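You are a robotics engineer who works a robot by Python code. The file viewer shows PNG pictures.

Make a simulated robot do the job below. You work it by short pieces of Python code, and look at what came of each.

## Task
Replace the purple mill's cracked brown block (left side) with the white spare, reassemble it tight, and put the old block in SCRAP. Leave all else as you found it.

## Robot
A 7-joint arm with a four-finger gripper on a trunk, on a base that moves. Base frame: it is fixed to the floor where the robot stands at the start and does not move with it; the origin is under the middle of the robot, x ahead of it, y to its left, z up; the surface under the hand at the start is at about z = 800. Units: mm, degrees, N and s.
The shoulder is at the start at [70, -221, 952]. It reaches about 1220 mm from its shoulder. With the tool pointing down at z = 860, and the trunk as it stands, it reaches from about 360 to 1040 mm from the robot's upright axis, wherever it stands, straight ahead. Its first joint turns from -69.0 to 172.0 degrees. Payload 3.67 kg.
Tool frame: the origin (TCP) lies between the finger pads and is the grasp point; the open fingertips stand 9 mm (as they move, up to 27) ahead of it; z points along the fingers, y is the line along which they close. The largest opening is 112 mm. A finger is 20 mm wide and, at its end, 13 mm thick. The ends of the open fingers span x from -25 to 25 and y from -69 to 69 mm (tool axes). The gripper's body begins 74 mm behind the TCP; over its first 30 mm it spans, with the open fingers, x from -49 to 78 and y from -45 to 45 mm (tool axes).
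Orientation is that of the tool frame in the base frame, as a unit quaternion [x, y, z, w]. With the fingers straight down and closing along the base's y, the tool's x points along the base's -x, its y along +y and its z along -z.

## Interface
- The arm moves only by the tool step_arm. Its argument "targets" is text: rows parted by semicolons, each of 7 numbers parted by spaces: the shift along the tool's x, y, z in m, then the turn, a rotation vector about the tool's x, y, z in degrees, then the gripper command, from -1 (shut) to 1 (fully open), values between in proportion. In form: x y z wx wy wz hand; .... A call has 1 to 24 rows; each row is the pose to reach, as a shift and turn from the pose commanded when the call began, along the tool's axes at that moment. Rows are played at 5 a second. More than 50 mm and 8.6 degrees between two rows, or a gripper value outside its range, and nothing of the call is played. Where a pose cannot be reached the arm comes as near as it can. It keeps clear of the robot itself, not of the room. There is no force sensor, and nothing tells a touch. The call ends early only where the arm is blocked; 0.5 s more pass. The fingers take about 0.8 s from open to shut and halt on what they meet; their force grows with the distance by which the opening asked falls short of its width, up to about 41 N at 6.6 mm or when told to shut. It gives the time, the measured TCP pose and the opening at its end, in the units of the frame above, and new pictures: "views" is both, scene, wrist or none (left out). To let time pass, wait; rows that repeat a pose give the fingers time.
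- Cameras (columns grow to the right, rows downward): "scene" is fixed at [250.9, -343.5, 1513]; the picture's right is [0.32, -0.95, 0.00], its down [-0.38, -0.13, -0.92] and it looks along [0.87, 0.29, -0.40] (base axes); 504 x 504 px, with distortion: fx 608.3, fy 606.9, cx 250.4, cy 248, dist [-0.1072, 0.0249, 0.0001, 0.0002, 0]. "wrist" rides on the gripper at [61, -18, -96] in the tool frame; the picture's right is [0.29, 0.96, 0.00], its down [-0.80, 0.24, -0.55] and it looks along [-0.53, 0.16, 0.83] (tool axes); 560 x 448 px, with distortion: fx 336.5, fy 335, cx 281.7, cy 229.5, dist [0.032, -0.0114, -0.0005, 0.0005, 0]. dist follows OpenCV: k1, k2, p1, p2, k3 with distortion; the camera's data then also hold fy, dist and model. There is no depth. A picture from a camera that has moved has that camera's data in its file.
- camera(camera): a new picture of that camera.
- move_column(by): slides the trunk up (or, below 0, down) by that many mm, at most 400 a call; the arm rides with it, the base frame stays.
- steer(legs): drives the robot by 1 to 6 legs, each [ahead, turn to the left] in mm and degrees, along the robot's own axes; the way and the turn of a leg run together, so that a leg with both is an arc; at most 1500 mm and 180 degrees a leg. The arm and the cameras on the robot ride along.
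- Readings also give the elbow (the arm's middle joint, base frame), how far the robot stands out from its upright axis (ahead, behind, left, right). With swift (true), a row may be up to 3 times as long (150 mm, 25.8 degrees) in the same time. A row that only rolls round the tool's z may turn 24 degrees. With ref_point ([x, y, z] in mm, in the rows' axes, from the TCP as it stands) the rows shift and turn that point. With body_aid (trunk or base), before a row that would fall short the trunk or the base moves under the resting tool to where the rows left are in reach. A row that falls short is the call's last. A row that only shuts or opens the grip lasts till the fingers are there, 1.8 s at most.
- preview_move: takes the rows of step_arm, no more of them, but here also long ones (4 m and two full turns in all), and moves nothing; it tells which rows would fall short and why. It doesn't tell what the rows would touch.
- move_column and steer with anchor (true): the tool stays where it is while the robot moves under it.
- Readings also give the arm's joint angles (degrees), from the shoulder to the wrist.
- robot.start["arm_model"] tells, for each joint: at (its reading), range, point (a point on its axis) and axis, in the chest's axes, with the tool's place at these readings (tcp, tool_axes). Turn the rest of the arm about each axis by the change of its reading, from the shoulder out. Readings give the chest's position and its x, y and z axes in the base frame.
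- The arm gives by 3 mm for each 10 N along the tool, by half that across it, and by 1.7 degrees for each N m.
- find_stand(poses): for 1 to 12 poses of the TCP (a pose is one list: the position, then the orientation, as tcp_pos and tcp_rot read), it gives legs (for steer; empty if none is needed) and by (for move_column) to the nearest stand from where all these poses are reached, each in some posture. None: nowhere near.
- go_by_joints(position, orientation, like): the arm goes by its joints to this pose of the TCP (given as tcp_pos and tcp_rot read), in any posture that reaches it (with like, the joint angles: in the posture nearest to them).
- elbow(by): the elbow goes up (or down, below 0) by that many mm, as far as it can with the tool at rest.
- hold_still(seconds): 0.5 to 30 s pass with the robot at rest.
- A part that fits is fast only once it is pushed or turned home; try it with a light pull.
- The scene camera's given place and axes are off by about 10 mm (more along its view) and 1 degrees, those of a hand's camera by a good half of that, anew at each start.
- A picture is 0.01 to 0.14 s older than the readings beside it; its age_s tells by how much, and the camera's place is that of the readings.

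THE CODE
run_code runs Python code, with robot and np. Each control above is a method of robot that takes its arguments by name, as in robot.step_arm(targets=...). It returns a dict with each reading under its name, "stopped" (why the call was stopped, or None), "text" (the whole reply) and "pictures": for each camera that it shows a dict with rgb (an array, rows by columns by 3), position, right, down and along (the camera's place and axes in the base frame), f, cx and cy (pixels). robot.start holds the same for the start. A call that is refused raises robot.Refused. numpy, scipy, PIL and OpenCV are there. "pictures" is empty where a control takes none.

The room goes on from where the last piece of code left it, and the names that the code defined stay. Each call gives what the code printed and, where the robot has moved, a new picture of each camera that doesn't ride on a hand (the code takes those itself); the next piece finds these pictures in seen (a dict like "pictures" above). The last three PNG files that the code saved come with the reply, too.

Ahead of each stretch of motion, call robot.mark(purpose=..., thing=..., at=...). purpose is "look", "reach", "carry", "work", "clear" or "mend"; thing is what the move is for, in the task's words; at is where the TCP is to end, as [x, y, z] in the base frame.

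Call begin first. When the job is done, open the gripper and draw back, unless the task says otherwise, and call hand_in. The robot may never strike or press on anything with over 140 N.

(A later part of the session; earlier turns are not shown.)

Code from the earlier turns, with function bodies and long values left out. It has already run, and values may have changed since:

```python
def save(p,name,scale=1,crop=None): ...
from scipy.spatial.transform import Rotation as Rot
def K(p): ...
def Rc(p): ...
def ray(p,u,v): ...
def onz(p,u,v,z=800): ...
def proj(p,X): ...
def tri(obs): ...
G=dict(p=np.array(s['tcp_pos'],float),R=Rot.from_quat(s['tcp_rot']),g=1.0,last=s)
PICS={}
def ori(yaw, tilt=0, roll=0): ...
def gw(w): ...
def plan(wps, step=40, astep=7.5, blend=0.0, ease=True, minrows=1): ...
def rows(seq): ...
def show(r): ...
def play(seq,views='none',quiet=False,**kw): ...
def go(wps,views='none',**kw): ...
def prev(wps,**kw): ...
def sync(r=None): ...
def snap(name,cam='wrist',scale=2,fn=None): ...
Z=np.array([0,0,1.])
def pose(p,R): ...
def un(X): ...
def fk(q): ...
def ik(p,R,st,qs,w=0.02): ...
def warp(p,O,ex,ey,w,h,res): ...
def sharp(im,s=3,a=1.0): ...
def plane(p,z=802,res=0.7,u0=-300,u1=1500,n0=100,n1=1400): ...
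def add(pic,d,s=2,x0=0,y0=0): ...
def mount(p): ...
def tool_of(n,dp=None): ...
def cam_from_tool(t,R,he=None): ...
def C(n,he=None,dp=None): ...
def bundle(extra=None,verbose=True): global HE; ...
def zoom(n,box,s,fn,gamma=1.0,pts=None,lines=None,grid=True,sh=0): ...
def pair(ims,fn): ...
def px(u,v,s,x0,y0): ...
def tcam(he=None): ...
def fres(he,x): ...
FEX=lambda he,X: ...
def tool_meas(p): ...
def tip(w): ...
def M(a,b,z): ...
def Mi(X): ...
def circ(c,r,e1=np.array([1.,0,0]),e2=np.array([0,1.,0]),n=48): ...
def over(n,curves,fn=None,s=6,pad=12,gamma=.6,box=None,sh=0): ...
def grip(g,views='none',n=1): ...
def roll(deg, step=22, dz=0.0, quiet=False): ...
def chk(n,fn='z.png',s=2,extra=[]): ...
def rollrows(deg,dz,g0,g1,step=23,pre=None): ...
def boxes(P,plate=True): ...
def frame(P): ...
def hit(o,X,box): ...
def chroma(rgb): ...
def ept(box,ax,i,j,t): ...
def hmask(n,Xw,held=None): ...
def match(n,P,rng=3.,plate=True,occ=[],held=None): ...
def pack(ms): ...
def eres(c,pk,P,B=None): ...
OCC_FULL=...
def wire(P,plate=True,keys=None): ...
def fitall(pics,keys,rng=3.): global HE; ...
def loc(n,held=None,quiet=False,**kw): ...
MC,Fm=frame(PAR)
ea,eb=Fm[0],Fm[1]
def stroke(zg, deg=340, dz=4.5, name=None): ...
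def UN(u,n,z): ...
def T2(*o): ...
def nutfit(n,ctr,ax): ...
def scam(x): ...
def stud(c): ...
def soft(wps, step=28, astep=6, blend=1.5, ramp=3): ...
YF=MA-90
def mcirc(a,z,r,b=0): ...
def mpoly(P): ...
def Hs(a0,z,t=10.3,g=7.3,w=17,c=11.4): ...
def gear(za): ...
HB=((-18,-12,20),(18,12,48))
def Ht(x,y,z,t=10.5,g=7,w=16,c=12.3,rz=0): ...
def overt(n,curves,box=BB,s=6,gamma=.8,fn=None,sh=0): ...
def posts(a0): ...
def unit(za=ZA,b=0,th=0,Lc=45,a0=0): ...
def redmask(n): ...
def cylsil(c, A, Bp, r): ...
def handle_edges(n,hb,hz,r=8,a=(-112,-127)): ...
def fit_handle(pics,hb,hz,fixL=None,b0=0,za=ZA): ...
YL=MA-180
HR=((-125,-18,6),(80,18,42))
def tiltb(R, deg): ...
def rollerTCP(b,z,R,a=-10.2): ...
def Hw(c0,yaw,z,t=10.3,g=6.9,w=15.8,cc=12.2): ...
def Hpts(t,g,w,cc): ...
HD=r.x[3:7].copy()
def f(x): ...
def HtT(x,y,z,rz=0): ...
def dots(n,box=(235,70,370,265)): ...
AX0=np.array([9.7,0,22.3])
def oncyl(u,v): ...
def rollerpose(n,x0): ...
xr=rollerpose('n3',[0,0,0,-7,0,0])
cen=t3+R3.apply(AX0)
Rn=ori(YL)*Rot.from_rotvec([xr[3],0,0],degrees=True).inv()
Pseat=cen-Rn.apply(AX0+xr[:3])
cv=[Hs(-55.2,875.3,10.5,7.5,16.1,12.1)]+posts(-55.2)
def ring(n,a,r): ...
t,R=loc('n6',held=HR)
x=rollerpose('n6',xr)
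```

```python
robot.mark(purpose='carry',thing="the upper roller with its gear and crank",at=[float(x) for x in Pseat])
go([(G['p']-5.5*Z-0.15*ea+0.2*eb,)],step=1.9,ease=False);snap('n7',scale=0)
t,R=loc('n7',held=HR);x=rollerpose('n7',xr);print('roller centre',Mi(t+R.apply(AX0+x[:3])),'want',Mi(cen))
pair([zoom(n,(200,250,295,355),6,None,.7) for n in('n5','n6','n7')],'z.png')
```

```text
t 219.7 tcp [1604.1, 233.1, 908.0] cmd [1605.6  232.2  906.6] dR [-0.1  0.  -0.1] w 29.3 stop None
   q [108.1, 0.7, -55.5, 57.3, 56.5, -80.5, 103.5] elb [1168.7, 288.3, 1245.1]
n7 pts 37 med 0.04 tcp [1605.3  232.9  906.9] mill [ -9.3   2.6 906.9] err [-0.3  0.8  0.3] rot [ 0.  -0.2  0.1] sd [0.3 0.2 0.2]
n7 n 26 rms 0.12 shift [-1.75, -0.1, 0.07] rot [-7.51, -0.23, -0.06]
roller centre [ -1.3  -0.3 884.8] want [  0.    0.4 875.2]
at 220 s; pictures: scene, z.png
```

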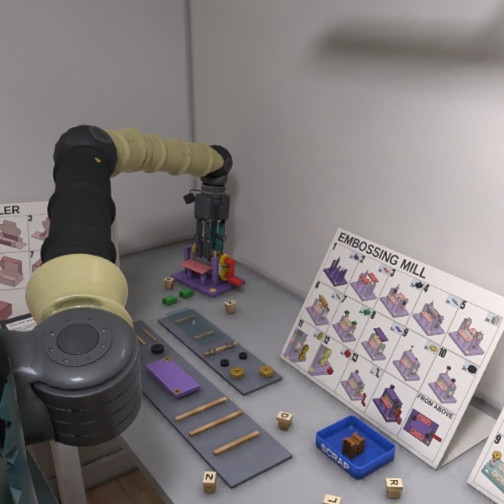

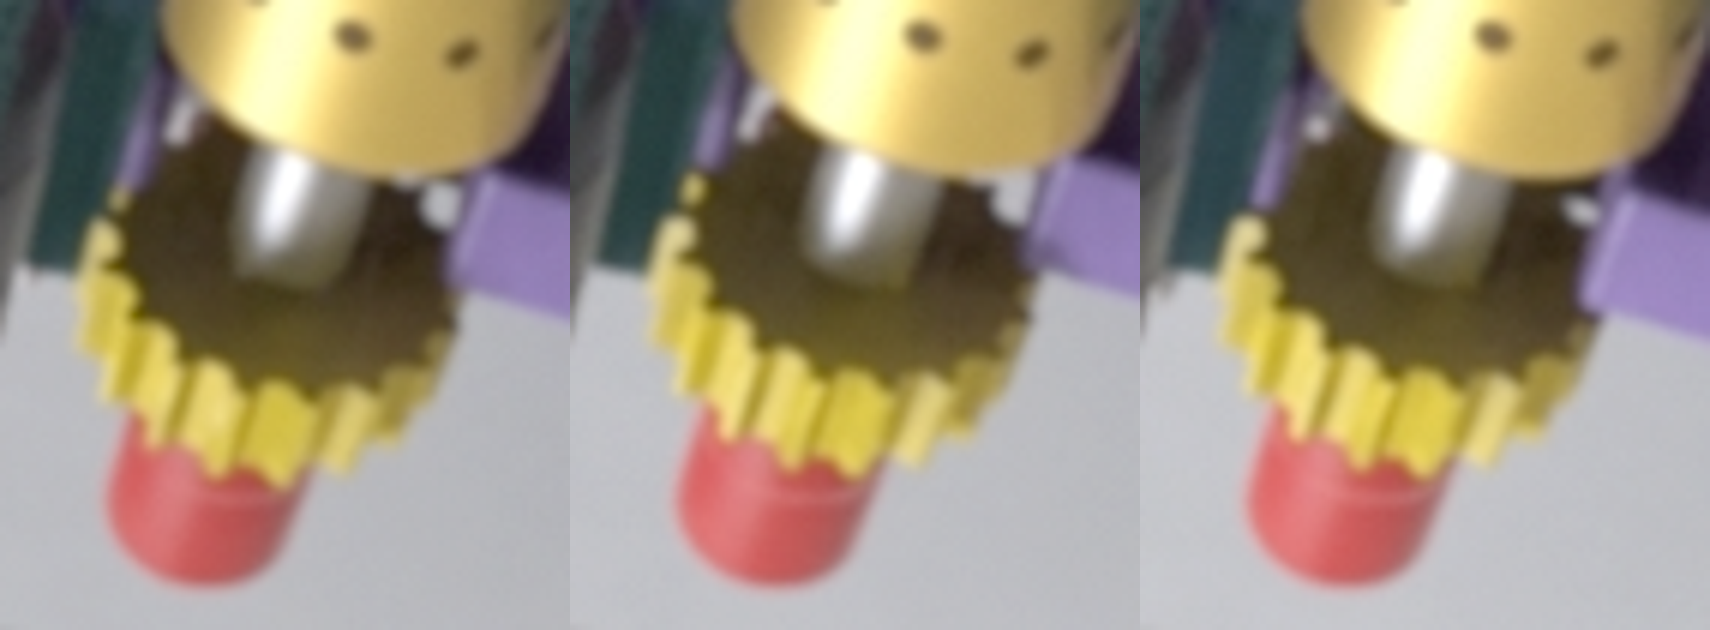

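```python
go([(G['p']-4*Z+0.9*ea+0.4*eb,),(G['p']-10.7*Z+1.1*ea+0.5*eb,)],step=2.2,ease=False);snap('n8',scale=0)
t,R=loc('n8',held=HR);x=rollerpose('n8',xr);print('roller centre',Mi(t+R.apply(AX0+x[:3])),'want',Mi(cen))
pair([zoom(n,(170,0,430,380),3,None,.8) for n in('j3','n8')],'z.png')
PICS['s9']=robot.camera(camera='scene')['pictures']['scene'];pair([zoom(n,(195,235,255,300),12,None,.8) for n in('s4','s9')],'z2.png')
```

```text
t 221.2 tcp [1606.9, 234.0, 897.8] cmd [1606.6  232.9  895.9] dR [ 0.   0.1 -0.1] w 29.3 stop None
   q [107.5, 1.1, -55.1, 56.7, 56.6, -80.1, 103.6] elb [1170.7, 286.1, 1240.7]
n8 pts 36 med 0.1 tcp [1607.3  234.1  897.4] mill [ -7.4   3.9 897.4] err [0.7 1.1 1.4] rot [ 0.2 -0.1  0.1] sd [0.2 0.2 0.2]
n8 n 25 rms 0.13 shift [-1.75, -0.06, 0.07] rot [-7.69, -0.22, -0.08]
roller centre [  0.6   0.9 875.2] want [  0.    0.4 875.2]
at 221 s; pictures: scene, z.png, z2.png
```

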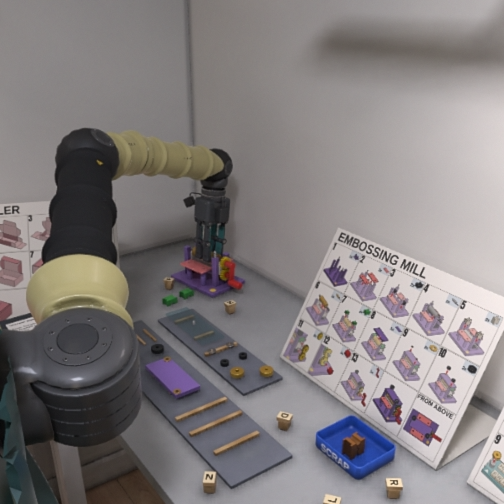

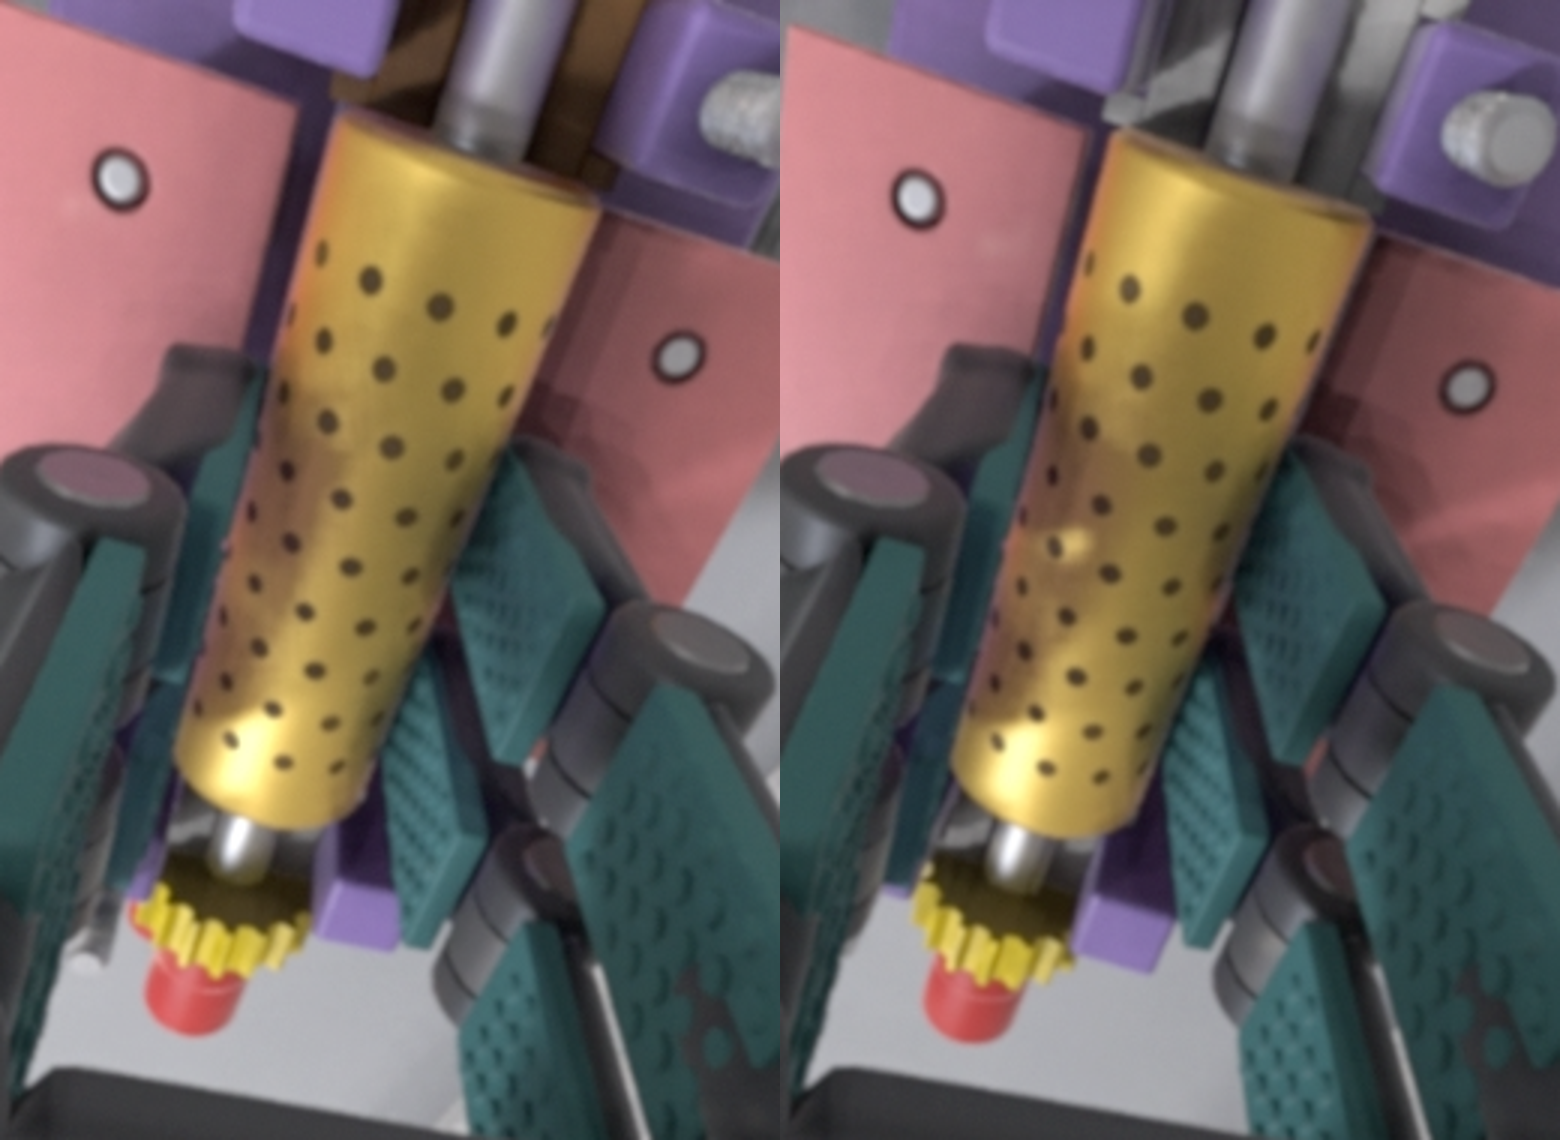

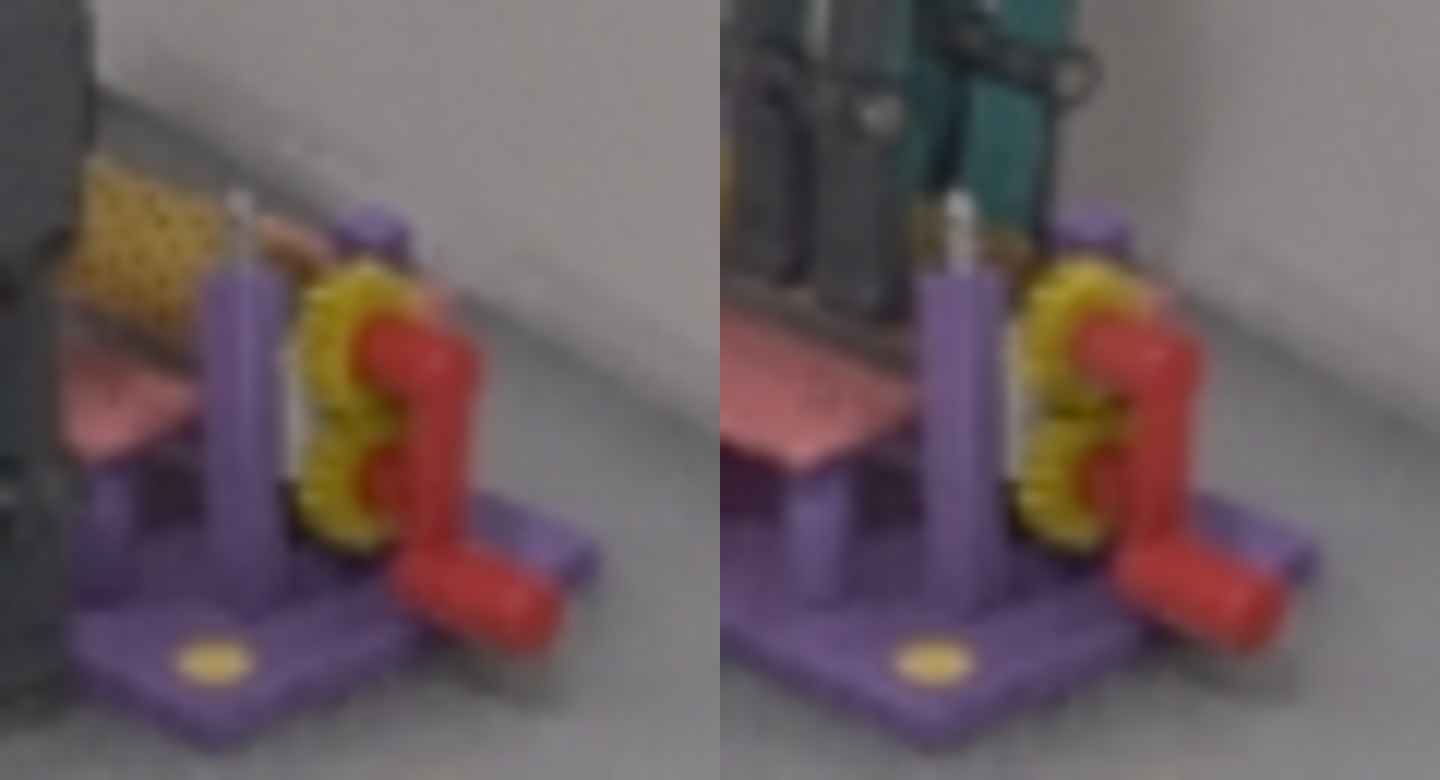

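```python
go([(G['p']-0.7*ea-0.4*eb+0.6*Z,)]);snap('n9',scale=0)
robot.mark(purpose='clear',thing="the upper roller with its gear and crank",at=[float(x) for x in G['p']+45*Z])
grip(gw(42));snap('n10',scale=0)
for n in('n9','n10'):
    t,R=loc(n,held=HR);x=rollerpose(n,xr);print('roller centre',Mi(t+R.apply(AX0+x[:3])),'axis',Fm@(R*Rot.from_rotvec(x[3:],degrees=True)).apply([100,0,0]))
zt=Rn.apply([0,0,1])
robot.mark(purpose='reach',thing="the left green block",at=[float(x) for x in M(-25,-95,840)])
go([(G['p']-32*zt,),(M(-12,-8,955),ori(YL+14)),(M(-24,-88,945),ori(YF-12),gw(33)),(M(-25,-95,865),ori(YF))],step=26,astep=8,blend=.7)
snap('o1',scale=0);t,R=tool_of('o1');print(Mi(t))
GLp=M(-25,-95,0)
over('o1',[Hw(GLp,YF,815.5,*HD),Hw(GLp,YF,800,*HD)],'z.png',s=7,gamma=.8,box=(215,105,345,235))
```

```text
t 221.5 tcp [1606.8, 233.9, 897.8] cmd [1605.9  232.5  896.5] dR [ 0.   0.1 -0.1] w 29.3 stop None
   q [107.5, 1.0, -55.1, 56.8, 56.6, -80.0, 103.6] elb [1169.7, 286.8, 1239.0]
t 222.9 tcp [1606.8, 232.2, 895.9] cmd [1605.9  232.5  896.5] dR [ 0.   0.1 -0.1] w 42.1 stop None
   q [107.4, 1.1, -55.0, 56.7, 56.6, -80.0, 103.6] elb [1172.0, 286.8, 1242.3]
n9 pts 36 med 0.08 tcp [1607.2  234.   897.3] mill [ -7.5   3.8 897.3] err [1.3 1.6 0.8] rot [ 0.2 -0.1  0.1] sd [0.2 0.2 0.2]
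n9 n 25 rms 0.12 shift [-1.74, -0.06, 0.05] rot [-7.66, -0.21, -0.07]
roller centre [  0.6   0.9 875.2] axis [100.   -0.3  -0. ]
n10 pts 35 med 0.11 tcp [1607.3  233.   895.6] mill [ -8.3   4.4 895.6] err [ 1.4  0.5 -0.9] rot [ 0.2 -0.1  0.1] sd [0.2 0.2 0.2]
n10 n 26 rms 0.12 shift [-1.0, -0.68, -1.31] rot [-8.06, -0.27, -0.09]
roller centre [  0.4   0.9 875. ] axis [100.   -0.4  -0.1]
t 226.5 tcp [1510.3, 261.6, 864.1] cmd [1510.6  261.3  865. ] dR [-0.1  0.2 -0.1] w 33.2 stop None
   q [119.2, -6.0, -39.7, 81.1, 46.0, -56.5, 13.4] elb [1103.1, 325.2, 1330.3]
[-24.5 -95.4 863.6]
at 226 s; pictures: scene, z.png
```

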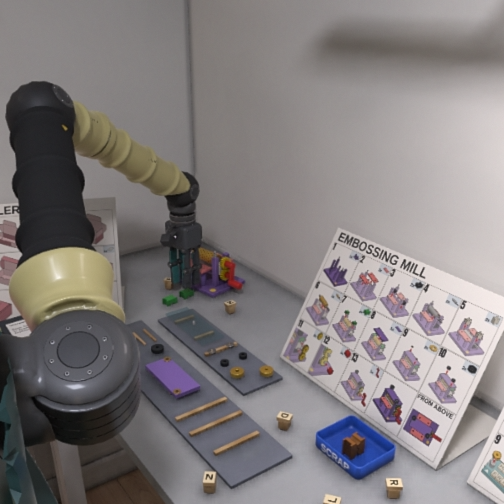

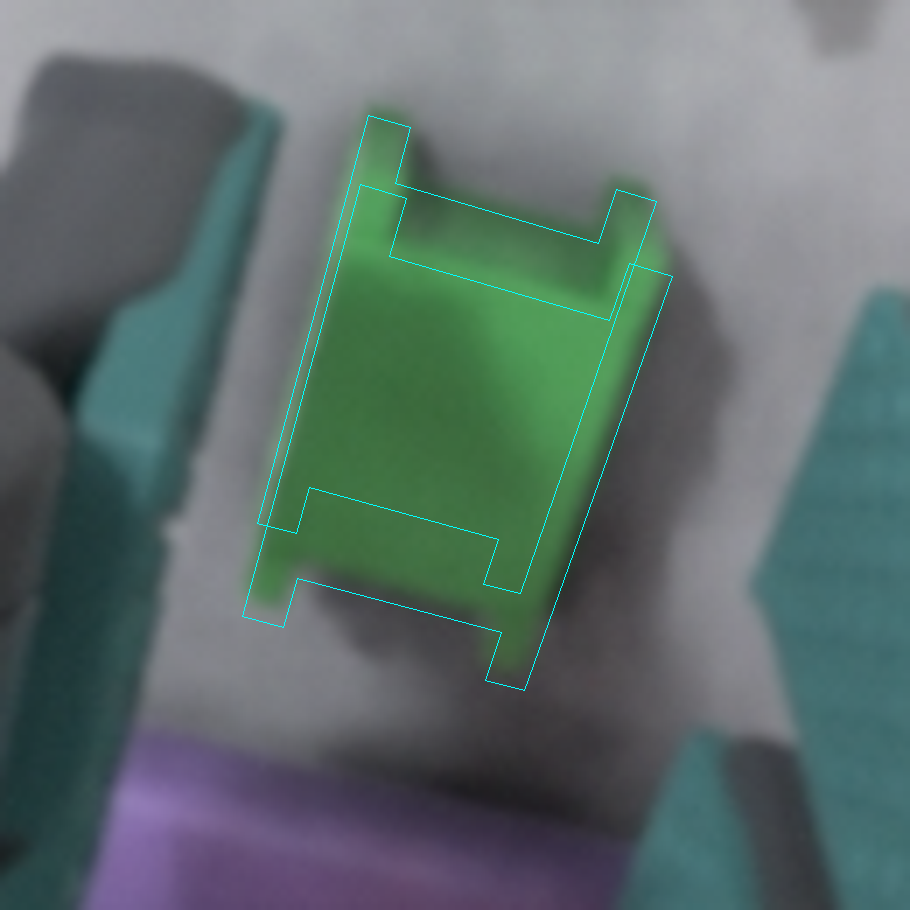

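```python
go([(M(-25.3,-95.4,840.3),ori(YF),gw(29))],step=12);snap('o2',scale=0)
grip(-1);snap('o3',scale=0);print(tool_of('o3')[0])
robot.mark(purpose='carry',thing="the left green block",at=[float(x) for x in M(55.5,0,917)])
go([(M(-24,-95,885),),(M(0,-75,945),),(M(50,-8,957),),(M(55.3,-0.3,952),),(M(55.3,0,938),)],step=32,blend=.6)
STATE=dict(plate=False,occ=OCC_FULL[2:]+[((45,9,890),(65,29,914)),((-65,-29,890),(-45,-9,914))])
snap('o4',scale=0);t,R=loc('o4',held=HB)
pair([overt(n,[HtT(0,0,25.5),HtT(0,0,41)],box=(230,115,340,245),s=7,gamma=.7) for n in('i4','o4')],'z.png')
```

```text
t 227.8 tcp [1509.9, 261.9, 840.9] cmd [1510.1  261.2  840.3] dR [ 0.1  0.3 -0.1] w 29.3 stop None
   q [117.4, -5.9, -39.5, 81.1, 47.5, -55.1, 12.5] elb [1108.9, 326.6, 1318.3]
t 228.4 tcp [1510.7, 261.1, 840.4] cmd [1510.1  261.2  840.3] dR [-0.   0.4 -0.1] w 21.1 stop None
   q [117.4, -5.9, -39.5, 81.1, 47.5, -55.2, 12.6] elb [1108.9, 326.6, 1318.3]
[1510.7  260.8  840.1]
t 230.6 tcp [1632.7, 291.9, 937.7] cmd [1631.1  292.2  938. ] dR [-0.2  0.1  0. ] w 21.1 stop None
   q [111.9, 1.9, -44.3, 51.3, 42.1, -73.0, 24.6] elb [1165.5, 279.3, 1271.6]
o4 pts 84 med 0.36 tcp [1633.3  291.8  937.3] mill [ 55.9   2.1 937.3] err [ 2.2 -0.4 -0.7] rot [ 0.4  0.2 -0. ] sd [0.3 0.2 0.3]
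at 231 s; pictures: scene, z.png
```

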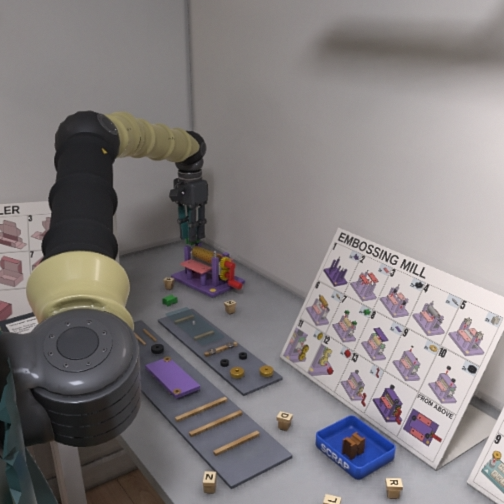

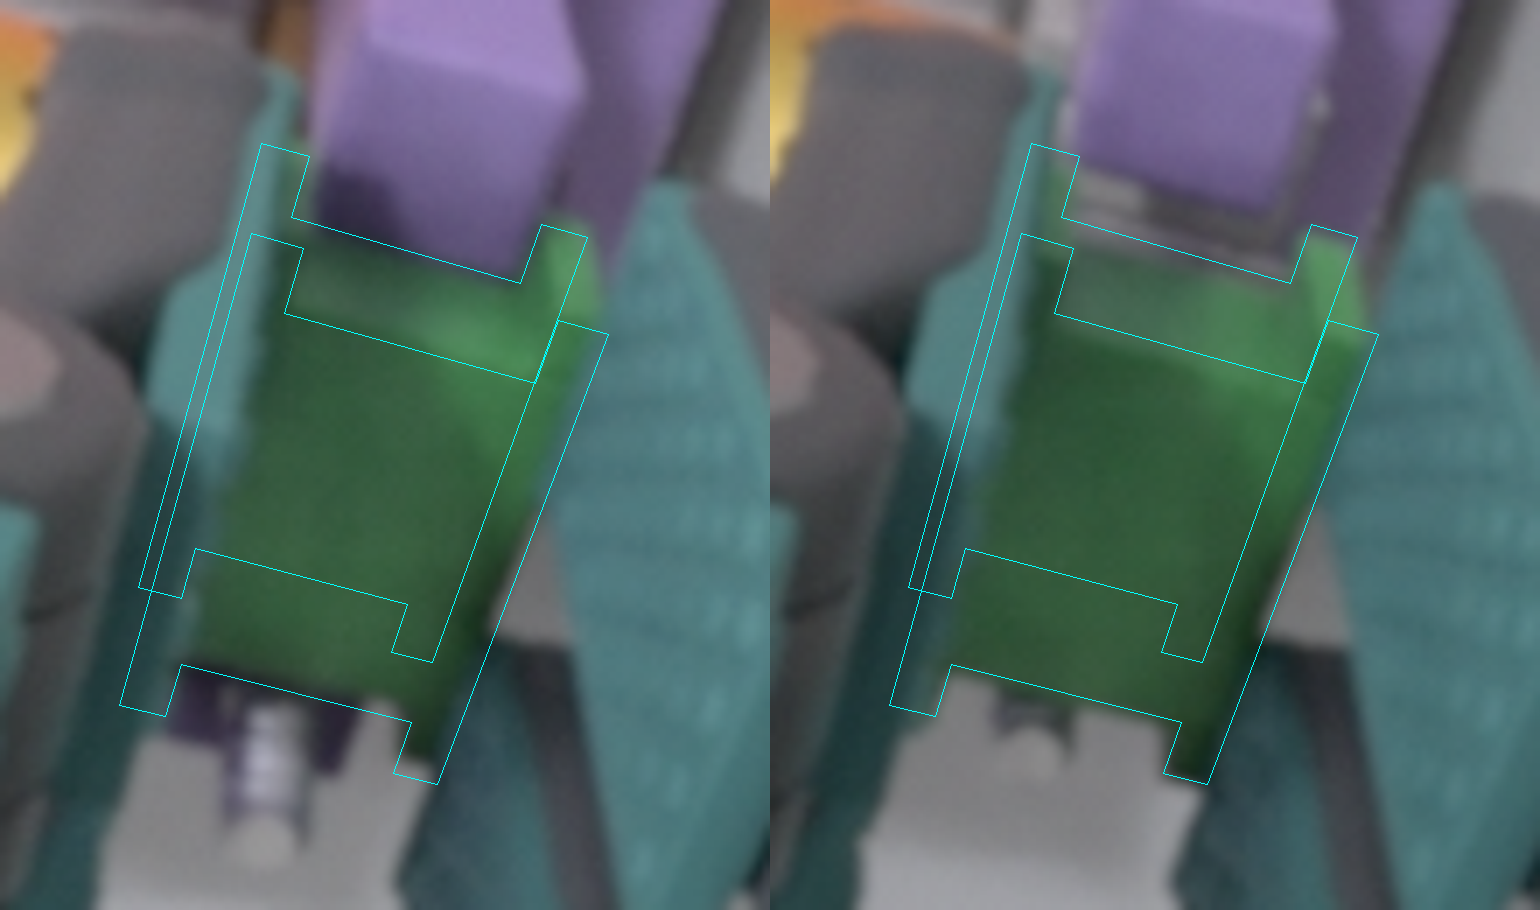

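```python
go([(G['p']-1.5*eb-0.2*ea-2.5*Z,)],step=1.6,ease=False);snap('o5',scale=0);t,R=loc('o5',held=HB)
pair([over(n,posts(55.2),s=7,gamma=.7,box=(230,115,340,245)) for n in('i4','o5')],'z.png')
```

```text
t 231.4 tcp [1630.4, 294.6, 935.8] cmd [1629.6  292.7  935.5] dR [-0.1  0.   0. ] w 21.1 stop None
   q [112.0, 1.7, -44.2, 51.7, 42.1, -72.7, 24.5] elb [1162.1, 276.7, 1274.4]
o5 pts 83 med 0.15 tcp [1630.6  293.   934.7] mill [ 55.8  -0.7 934.7] err [ 1.   0.3 -0.8] rot [ 0.2 -0.1 -0.2] sd [0.2 0.2 0.2]
at 231 s; pictures: scene, z.png
```

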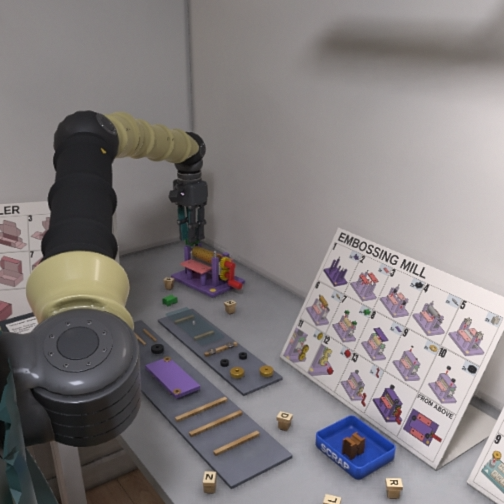

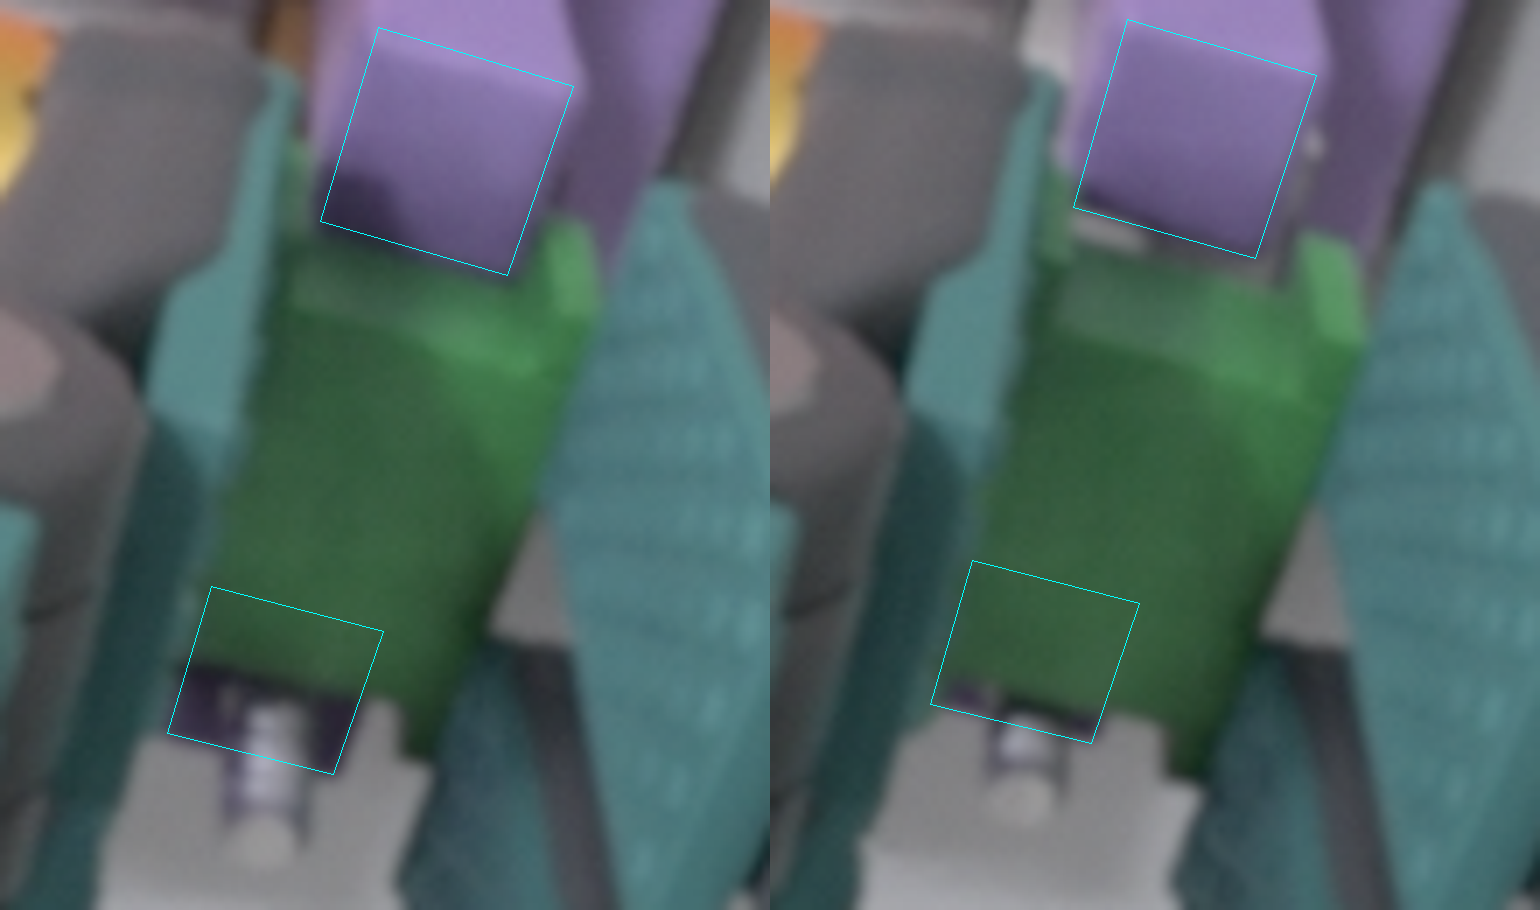

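```python
go([(G['p']+0.25*eb-7*Z,)],step=3.5,ease=False);snap('o6',scale=0);t,R=loc('o6',held=HB)
if abs(t[2]-G['p'][2]+0.8)<1.2:
    P=G['p'].copy();P[2]=917.0
    go([(P,)],step=4);snap('o7',scale=0);loc('o7',held=HB)
    robot.mark(purpose='clear',thing="the left green block",at=[float(x) for x in G['p']+30*Z])
    grip(gw(30));snap('o8',scale=0);loc('o8',held=HB)
    cv=[Hs(55.2,891.3,*HD)]+posts(55.2)
    pair([over(n,cv,s=5,gamma=.7,box=(230,115,340,265)) for n in('i2','o7','o8')],'z.png')
```

```text
t 232.3 tcp [1630.3, 293.6, 927.6] cmd [1629.9  292.6  928.5] dR [-0.1  0.1  0. ] w 21.1 stop None
   q [111.6, 1.7, -44.0, 51.8, 42.1, -72.3, 24.5] elb [1164.3, 279.6, 1267.4]
o6 pts 78 med 0.16 tcp [1630.6  292.5  927.5] mill [ 55.4  -0.6 927.5] err [ 0.8 -0.  -1. ] rot [ 0.2 -0.  -0.2] sd [0.2 0.2 0.2]
t 233.2 tcp [1628.8, 292.4, 917.6] cmd [1629.9  292.6  917. ] dR [ 0.1 -0.  -0.1] w 21.1 stop None
   q [111.1, 1.7, -43.7, 52.0, 42.1, -71.6, 24.5] elb [1163.8, 280.5, 1265.9]
o7 pts 74 med 0.14 tcp [1630.1  293.1  917.5] mill [ 55.7  -1.2 917.5] err [0.3 0.5 0.5] rot [ 0.  -0.1 -0.1] sd [0.2 0.2 0.2]
t 234.2 tcp [1629.9, 294.8, 917.8] cmd [1629.9  292.6  917. ] dR [ 0.1 -0.2 -0.1] w 30.4 stop None
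   q [111.0, 1.7, -43.8, 51.8, 42.0, -71.6, 24.6] elb [1165.1, 280.9, 1265.4]
o8 pts 85 med 0.23 tcp [1630.4  294.6  917.5] mill [ 57.2  -1.7 917.5] err [0.5 2.  0.5] rot [-0.  -0.2 -0.1] sd [0.2 0.2 0.2]
at 234 s; pictures: scene, z.png
```

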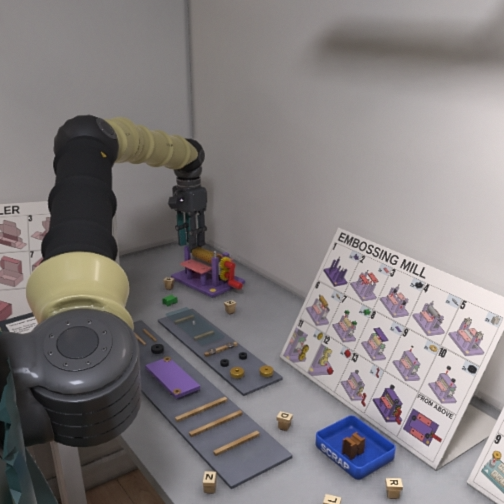

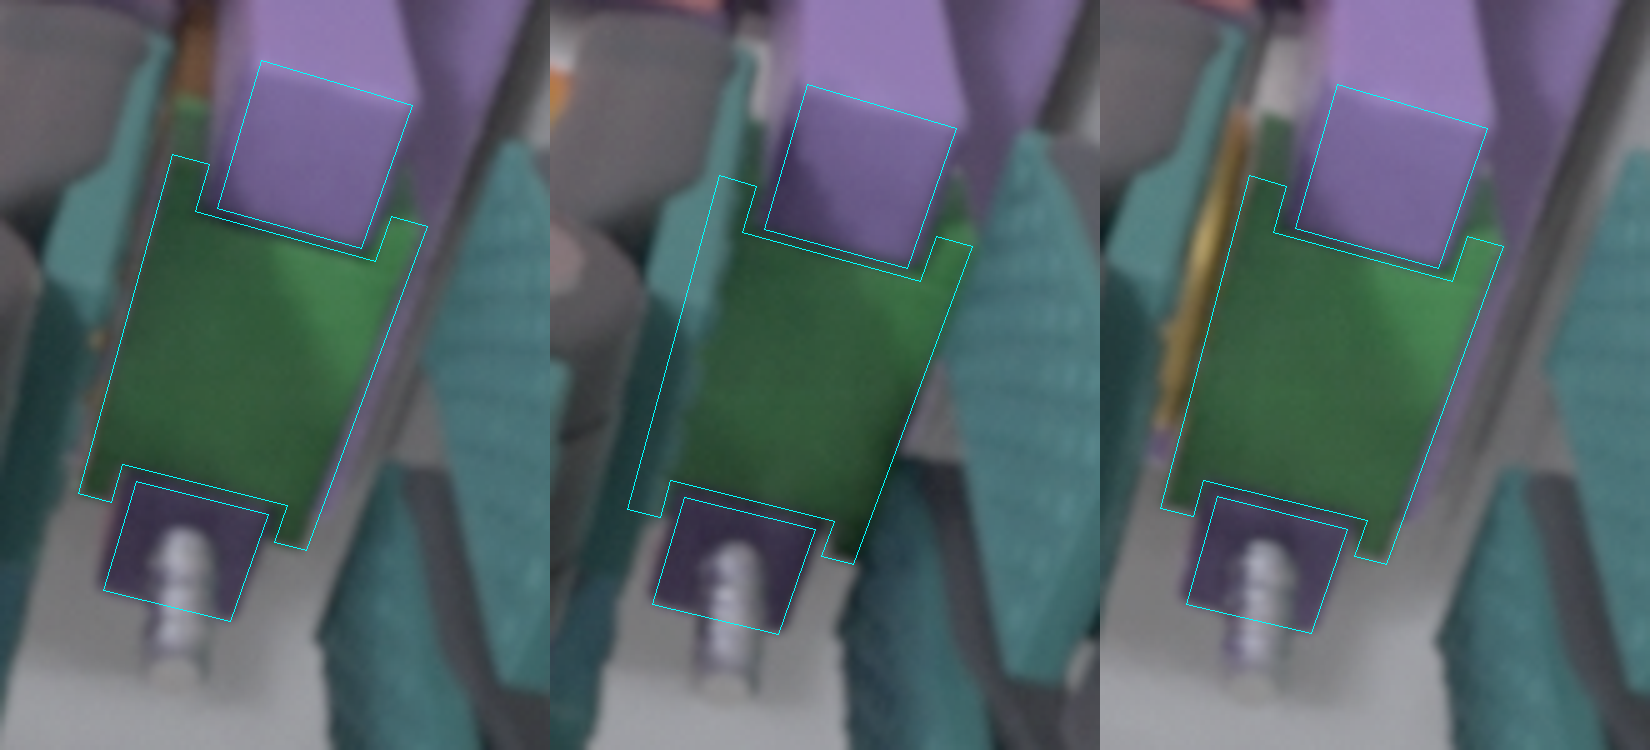

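```python
robot.mark(purpose='reach',thing="the right green block",at=[float(x) for x in M(-25,-148,840)])
go([(M(55,-2,946),),(M(30,-50,950),),(M(-22,-142,915),ori(YF),gw(33)),(M(-25,-148,865),)],step=36,blend=.7)
snap('p1',scale=0);t,R=tool_of('p1');print(Mi(t))
GRp=M(-25,-148,0)
over('p1',[Hw(GRp,YF,815.5,*HD),Hw(GRp,YF,800,*HD)],'z.png',s=7,gamma=.8,box=(215,105,345,235))
```

```text
t 236.4 tcp [1463.2, 283.5, 865.7] cmd [1462.9  284.4  865. ] dR [-0.2 -0.2 -0.2] w 32.3 stop None
   q [122.2, -10.4, -37.8, 88.5, 48.0, -53.4, 12.6] elb [1066.1, 349.8, 1352.9]
[ -25.6 -147.5  865.9]
at 236 s; pictures: scene, z.png
```

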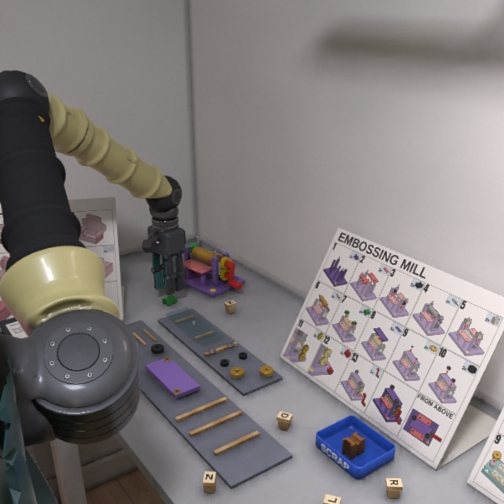

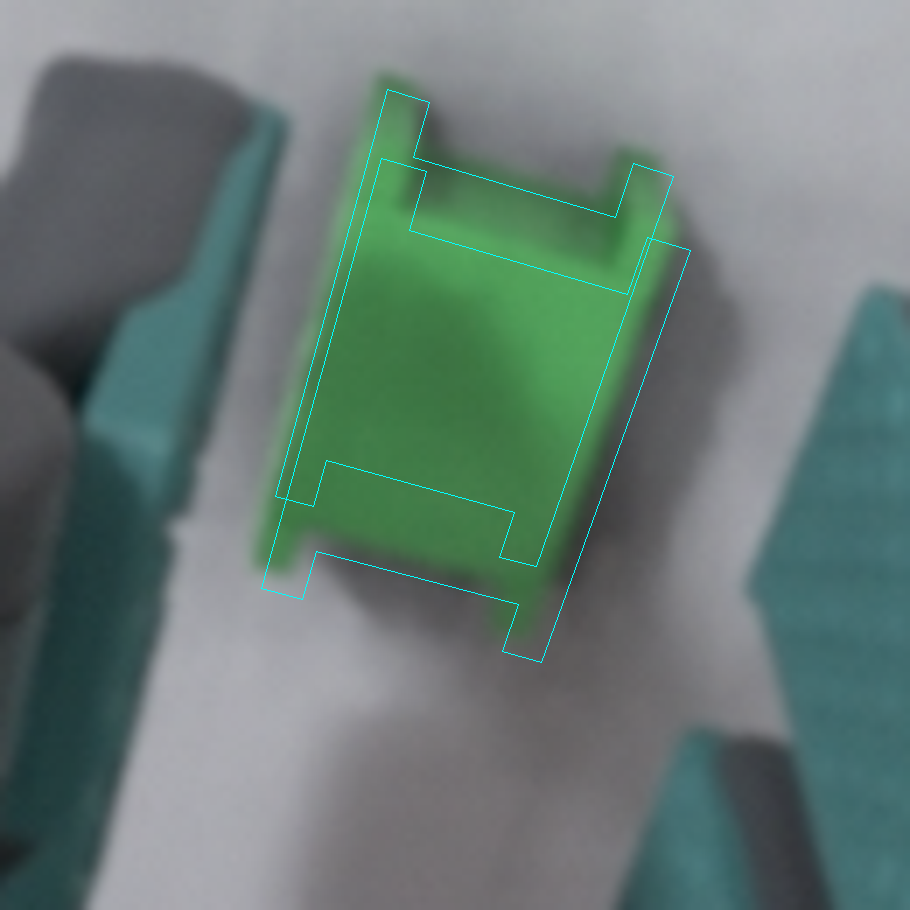

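```python
go([(M(-25.7,-149.4,839.3),ori(YF),gw(28.5))],step=12);snap('p2',scale=0)
grip(-1);snap('p3',scale=0);print(tool_of('p3')[0])
robot.mark(purpose='carry',thing="the right green block",at=[float(x) for x in M(-55,0,917)])
go([(M(-26,-148,885),),(M(-40,-85,962),),(M(-54,-6,966),),(M(-55,0,958),),(M(-55,0,936),)],step=32,blend=.6)
snap('p4',scale=0);t,R=loc('p4',held=HB)
pair([overt(n,[HtT(0,0,25.5),HtT(0,0,41)],box=(230,115,340,245),s=7,gamma=.7) for n in('o5','p4')],'z.png')
pair([over(n,posts(-55.2),s=7,gamma=.7,box=(230,115,340,245)) for n in('h5','p4')],'z2.png')
```

```text
t 237.5 tcp [1461.4, 283.9, 840.6] cmd [1461.3  284.4  839.3] dR [-0.1 -0.1 -0.2] w 28.7 stop None
   q [120.4, -10.2, -37.4, 88.5, 49.3, -51.9, 11.8] elb [1072.9, 350.3, 1339.8]
t 238.1 tcp [1459.8, 284.4, 841.0] cmd [1461.3  284.4  839.3] dR [-0.1 -0.1 -0.2] w 21.0 stop None
   q [120.5, -10.3, -37.3, 88.6, 49.3, -51.8, 11.8] elb [1072.9, 350.3, 1339.8]
[1460.   285.   840.2]
t 240.6 tcp [1582.4, 192.4, 936.2] cmd [1583.   192.9  936. ] dR [-0.1 -0.1 -0.2] w 21.0 stop None
   q [119.5, 1.6, -44.3, 69.8, 41.4, -64.9, 13.5] elb [1141.5, 262.8, 1337.5]
p4 pts 156 med 0.13 tcp [1582.5  192.8  935.8] mill [-55.4  -0.4 935.8] err [-0.5 -0.2 -0.2] rot [ 0.1 -0.1 -0. ] sd [0.2 0.2 0.2]
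at 241 s; pictures: scene, z.png, z2.png
```

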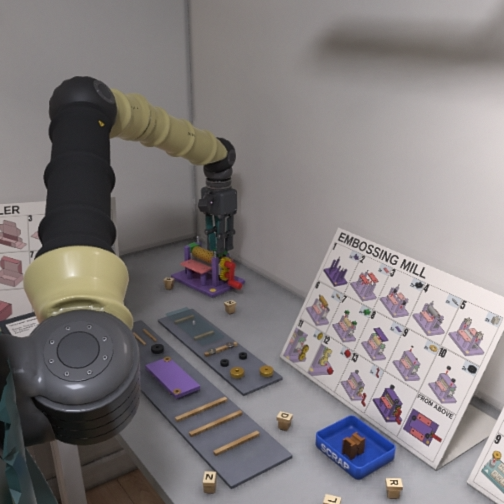

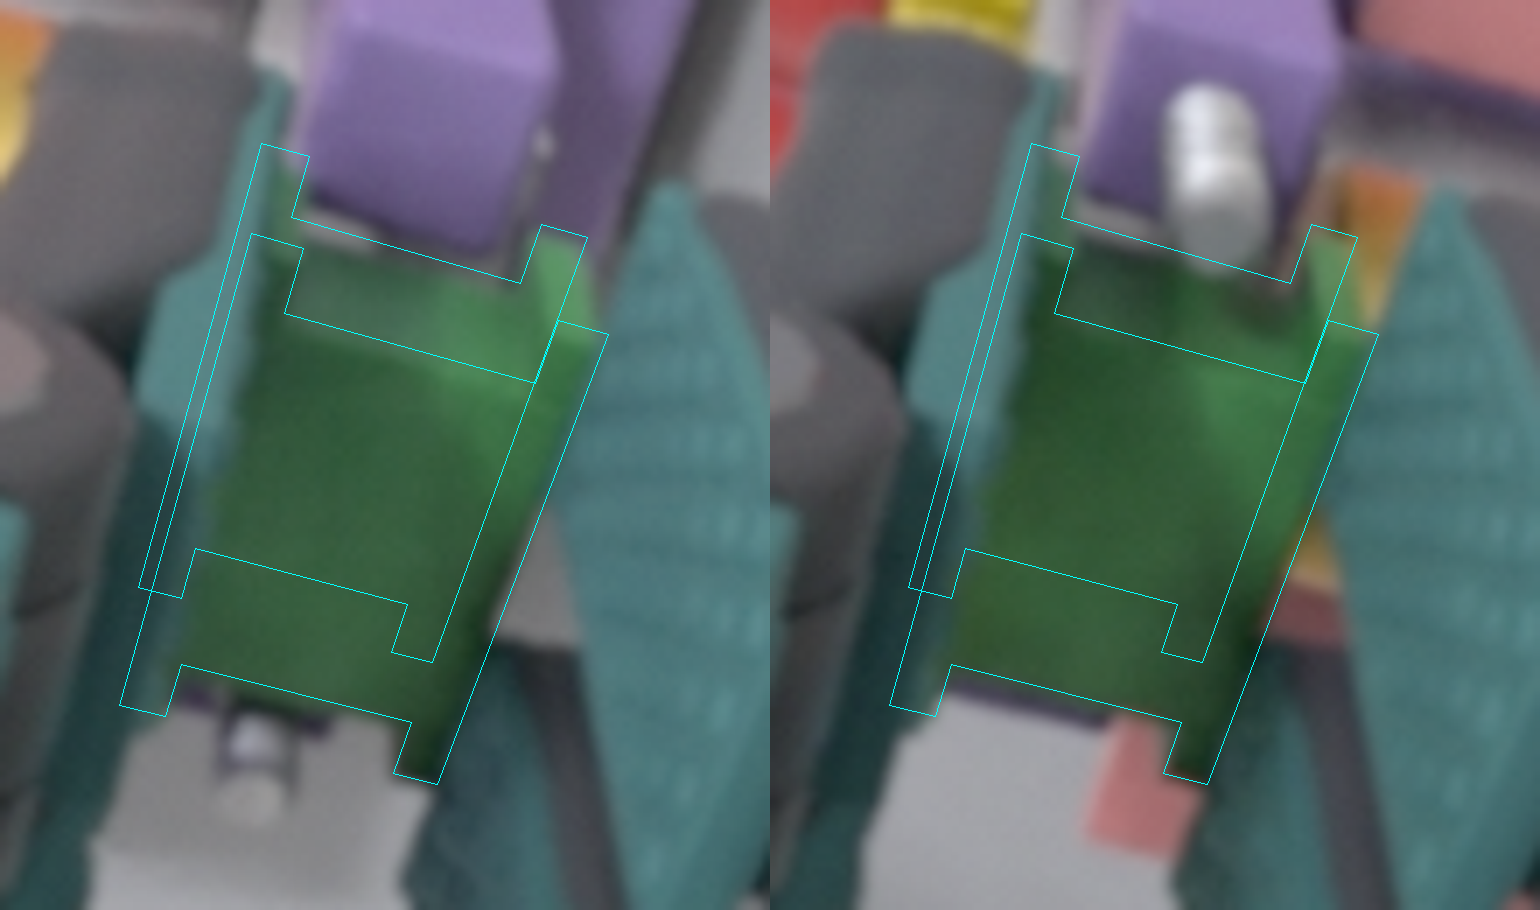

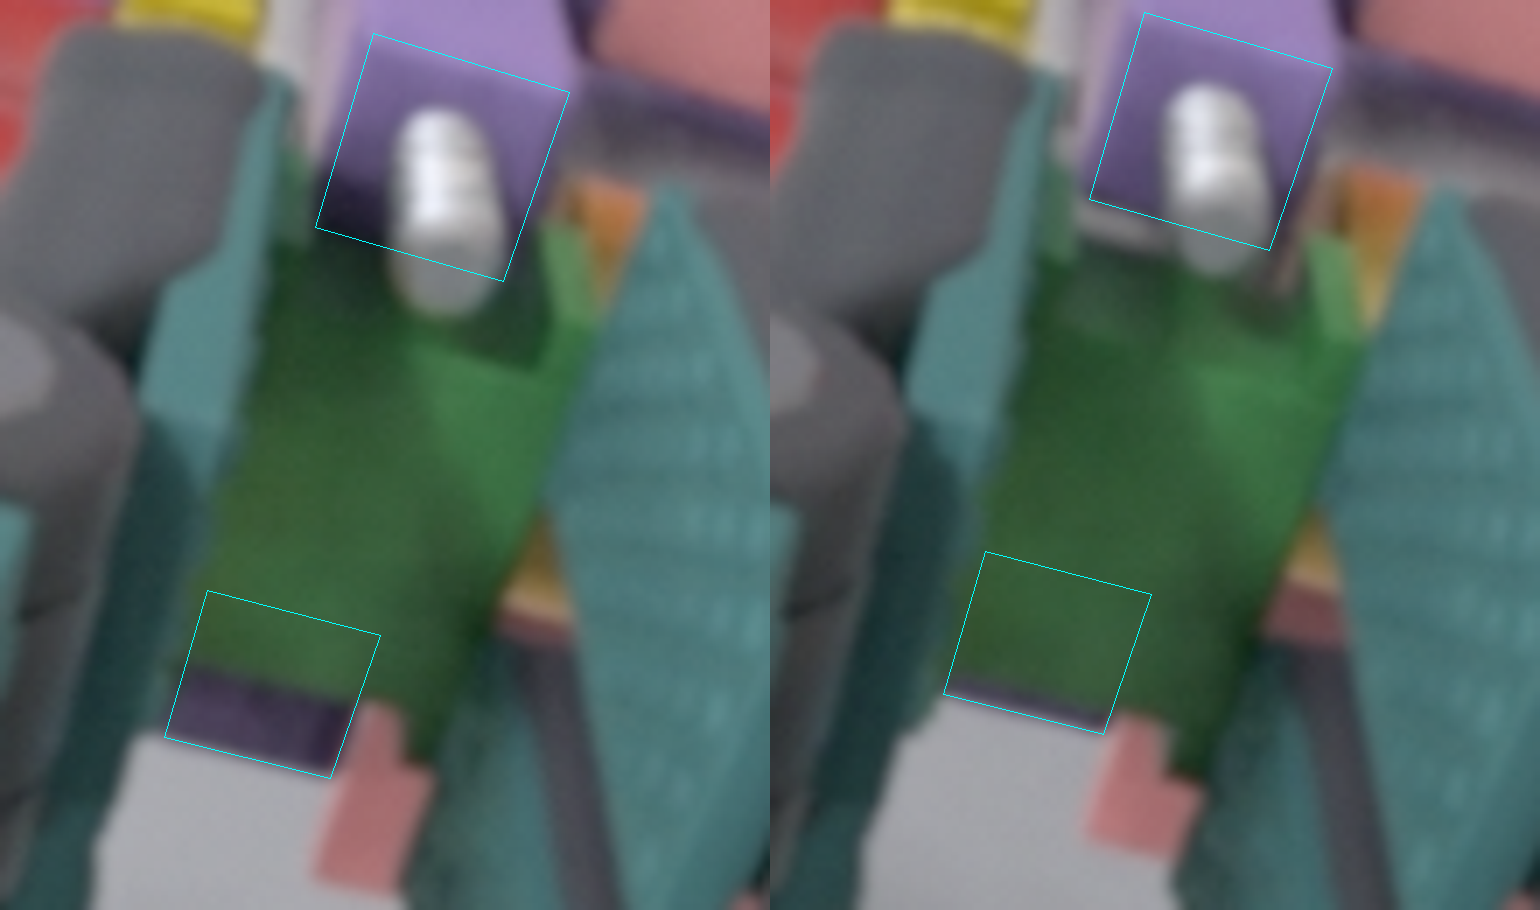

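```python
cv=[mcirc(-44,875.2,15,.5),mcirc(-66,875.2,16.5,.5),mcirc(-74,875.2,16.5,.5)]
pair([over(n,cv,s=9,gamma=.8,box=(240,100,330,180)) for n in('h5','p4')],'z.png')
```

```text
at 241 s; pictures: z.png
```

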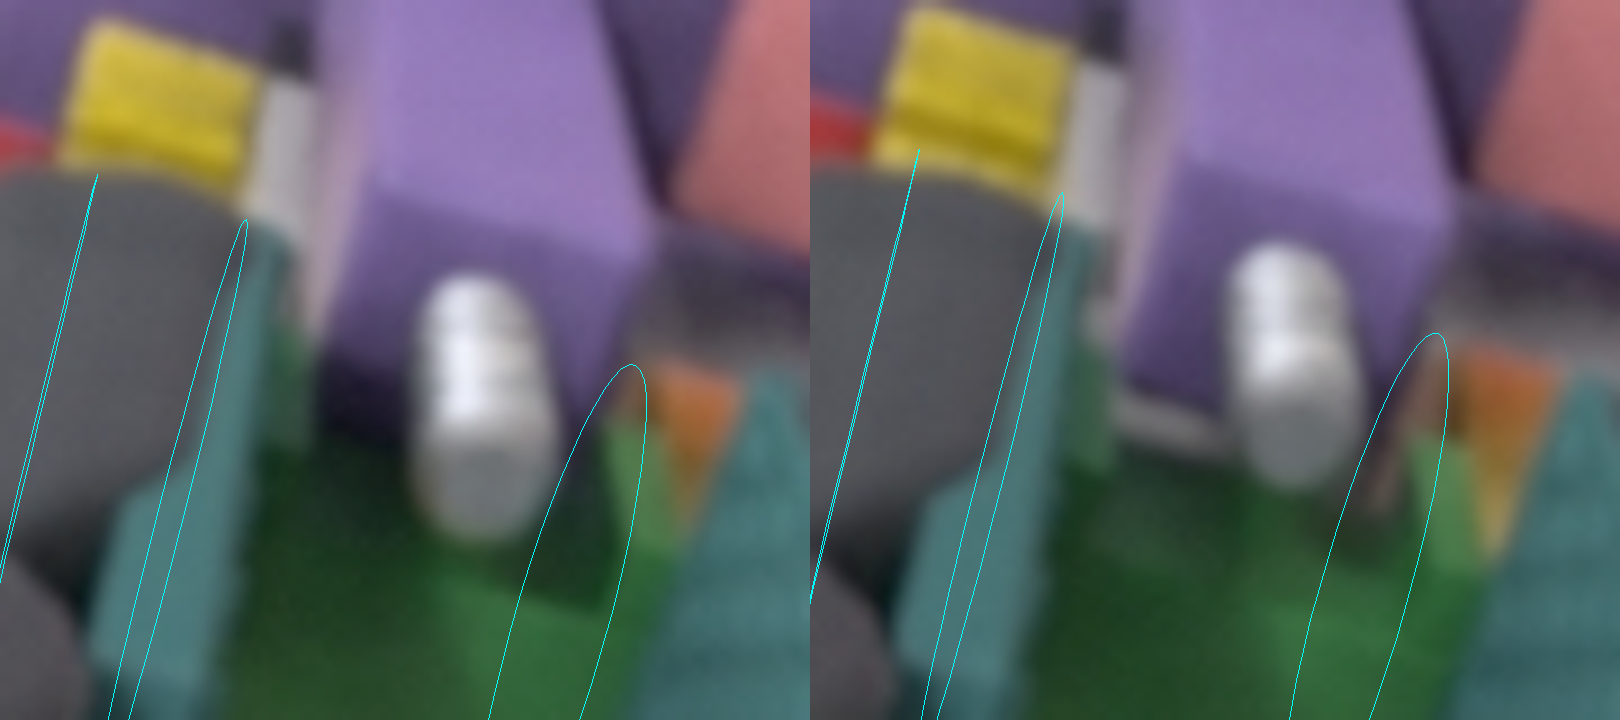

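```python
go([(G['p']+0.6*ea+0.1*eb-1.5*Z,),(G['p']+0.6*ea+0.1*eb-3*Z,)],step=1.6,ease=False);snap('p5',scale=0);t,R=loc('p5',held=HB)
m=Mi(t);da=np.clip(-54.85-m[0],-.6,.6);db=np.clip(-0.3-m[1],-.6,.6)
go([(G['p']+da*ea+db*eb-1*Z,),(G['p']+da*ea+db*eb-7*Z,)],step=2,ease=False);snap('p6',scale=0);t,R=loc('p6',held=HB)
pair([zoom(n,(230,115,340,245),7,None,.7) for n in('p5','p6')],'z.png')
```

```text
t 241.3 tcp [1582.7, 192.8, 932.7] cmd [1583.3  193.4  933. ] dR [-0.1 -0.1 -0.2] w 21.0 stop None
   q [119.3, 1.7, -44.2, 69.7, 41.4, -64.7, 13.6] elb [1143.9, 264.5, 1335.4]
p5 pts 153 med 0.13 tcp [1583.1  193.5  932.4] mill [-54.4  -0.1 932.4] err [-0.2  0.1 -0.6] rot [ 0.1 -0.1  0. ] sd [0.2 0.2 0.2]
t 242.4 tcp [1584.2, 193.2, 925.7] cmd [1583.   193.1  926. ] dR [-0.1  0.1 -0.2] w 21.0 stop None
   q [118.5, 1.4, -44.8, 69.8, 42.7, -64.6, 12.9] elb [1144.4, 267.0, 1328.1]
p6 pts 151 med 0.14 tcp [1582.9  193.   924.8] mill [-54.9  -0.1 924.8] err [-0.1 -0.  -1.2] rot [0.1 0.  0. ] sd [0.2 0.2 0.2]
at 242 s; pictures: scene, z.png
```

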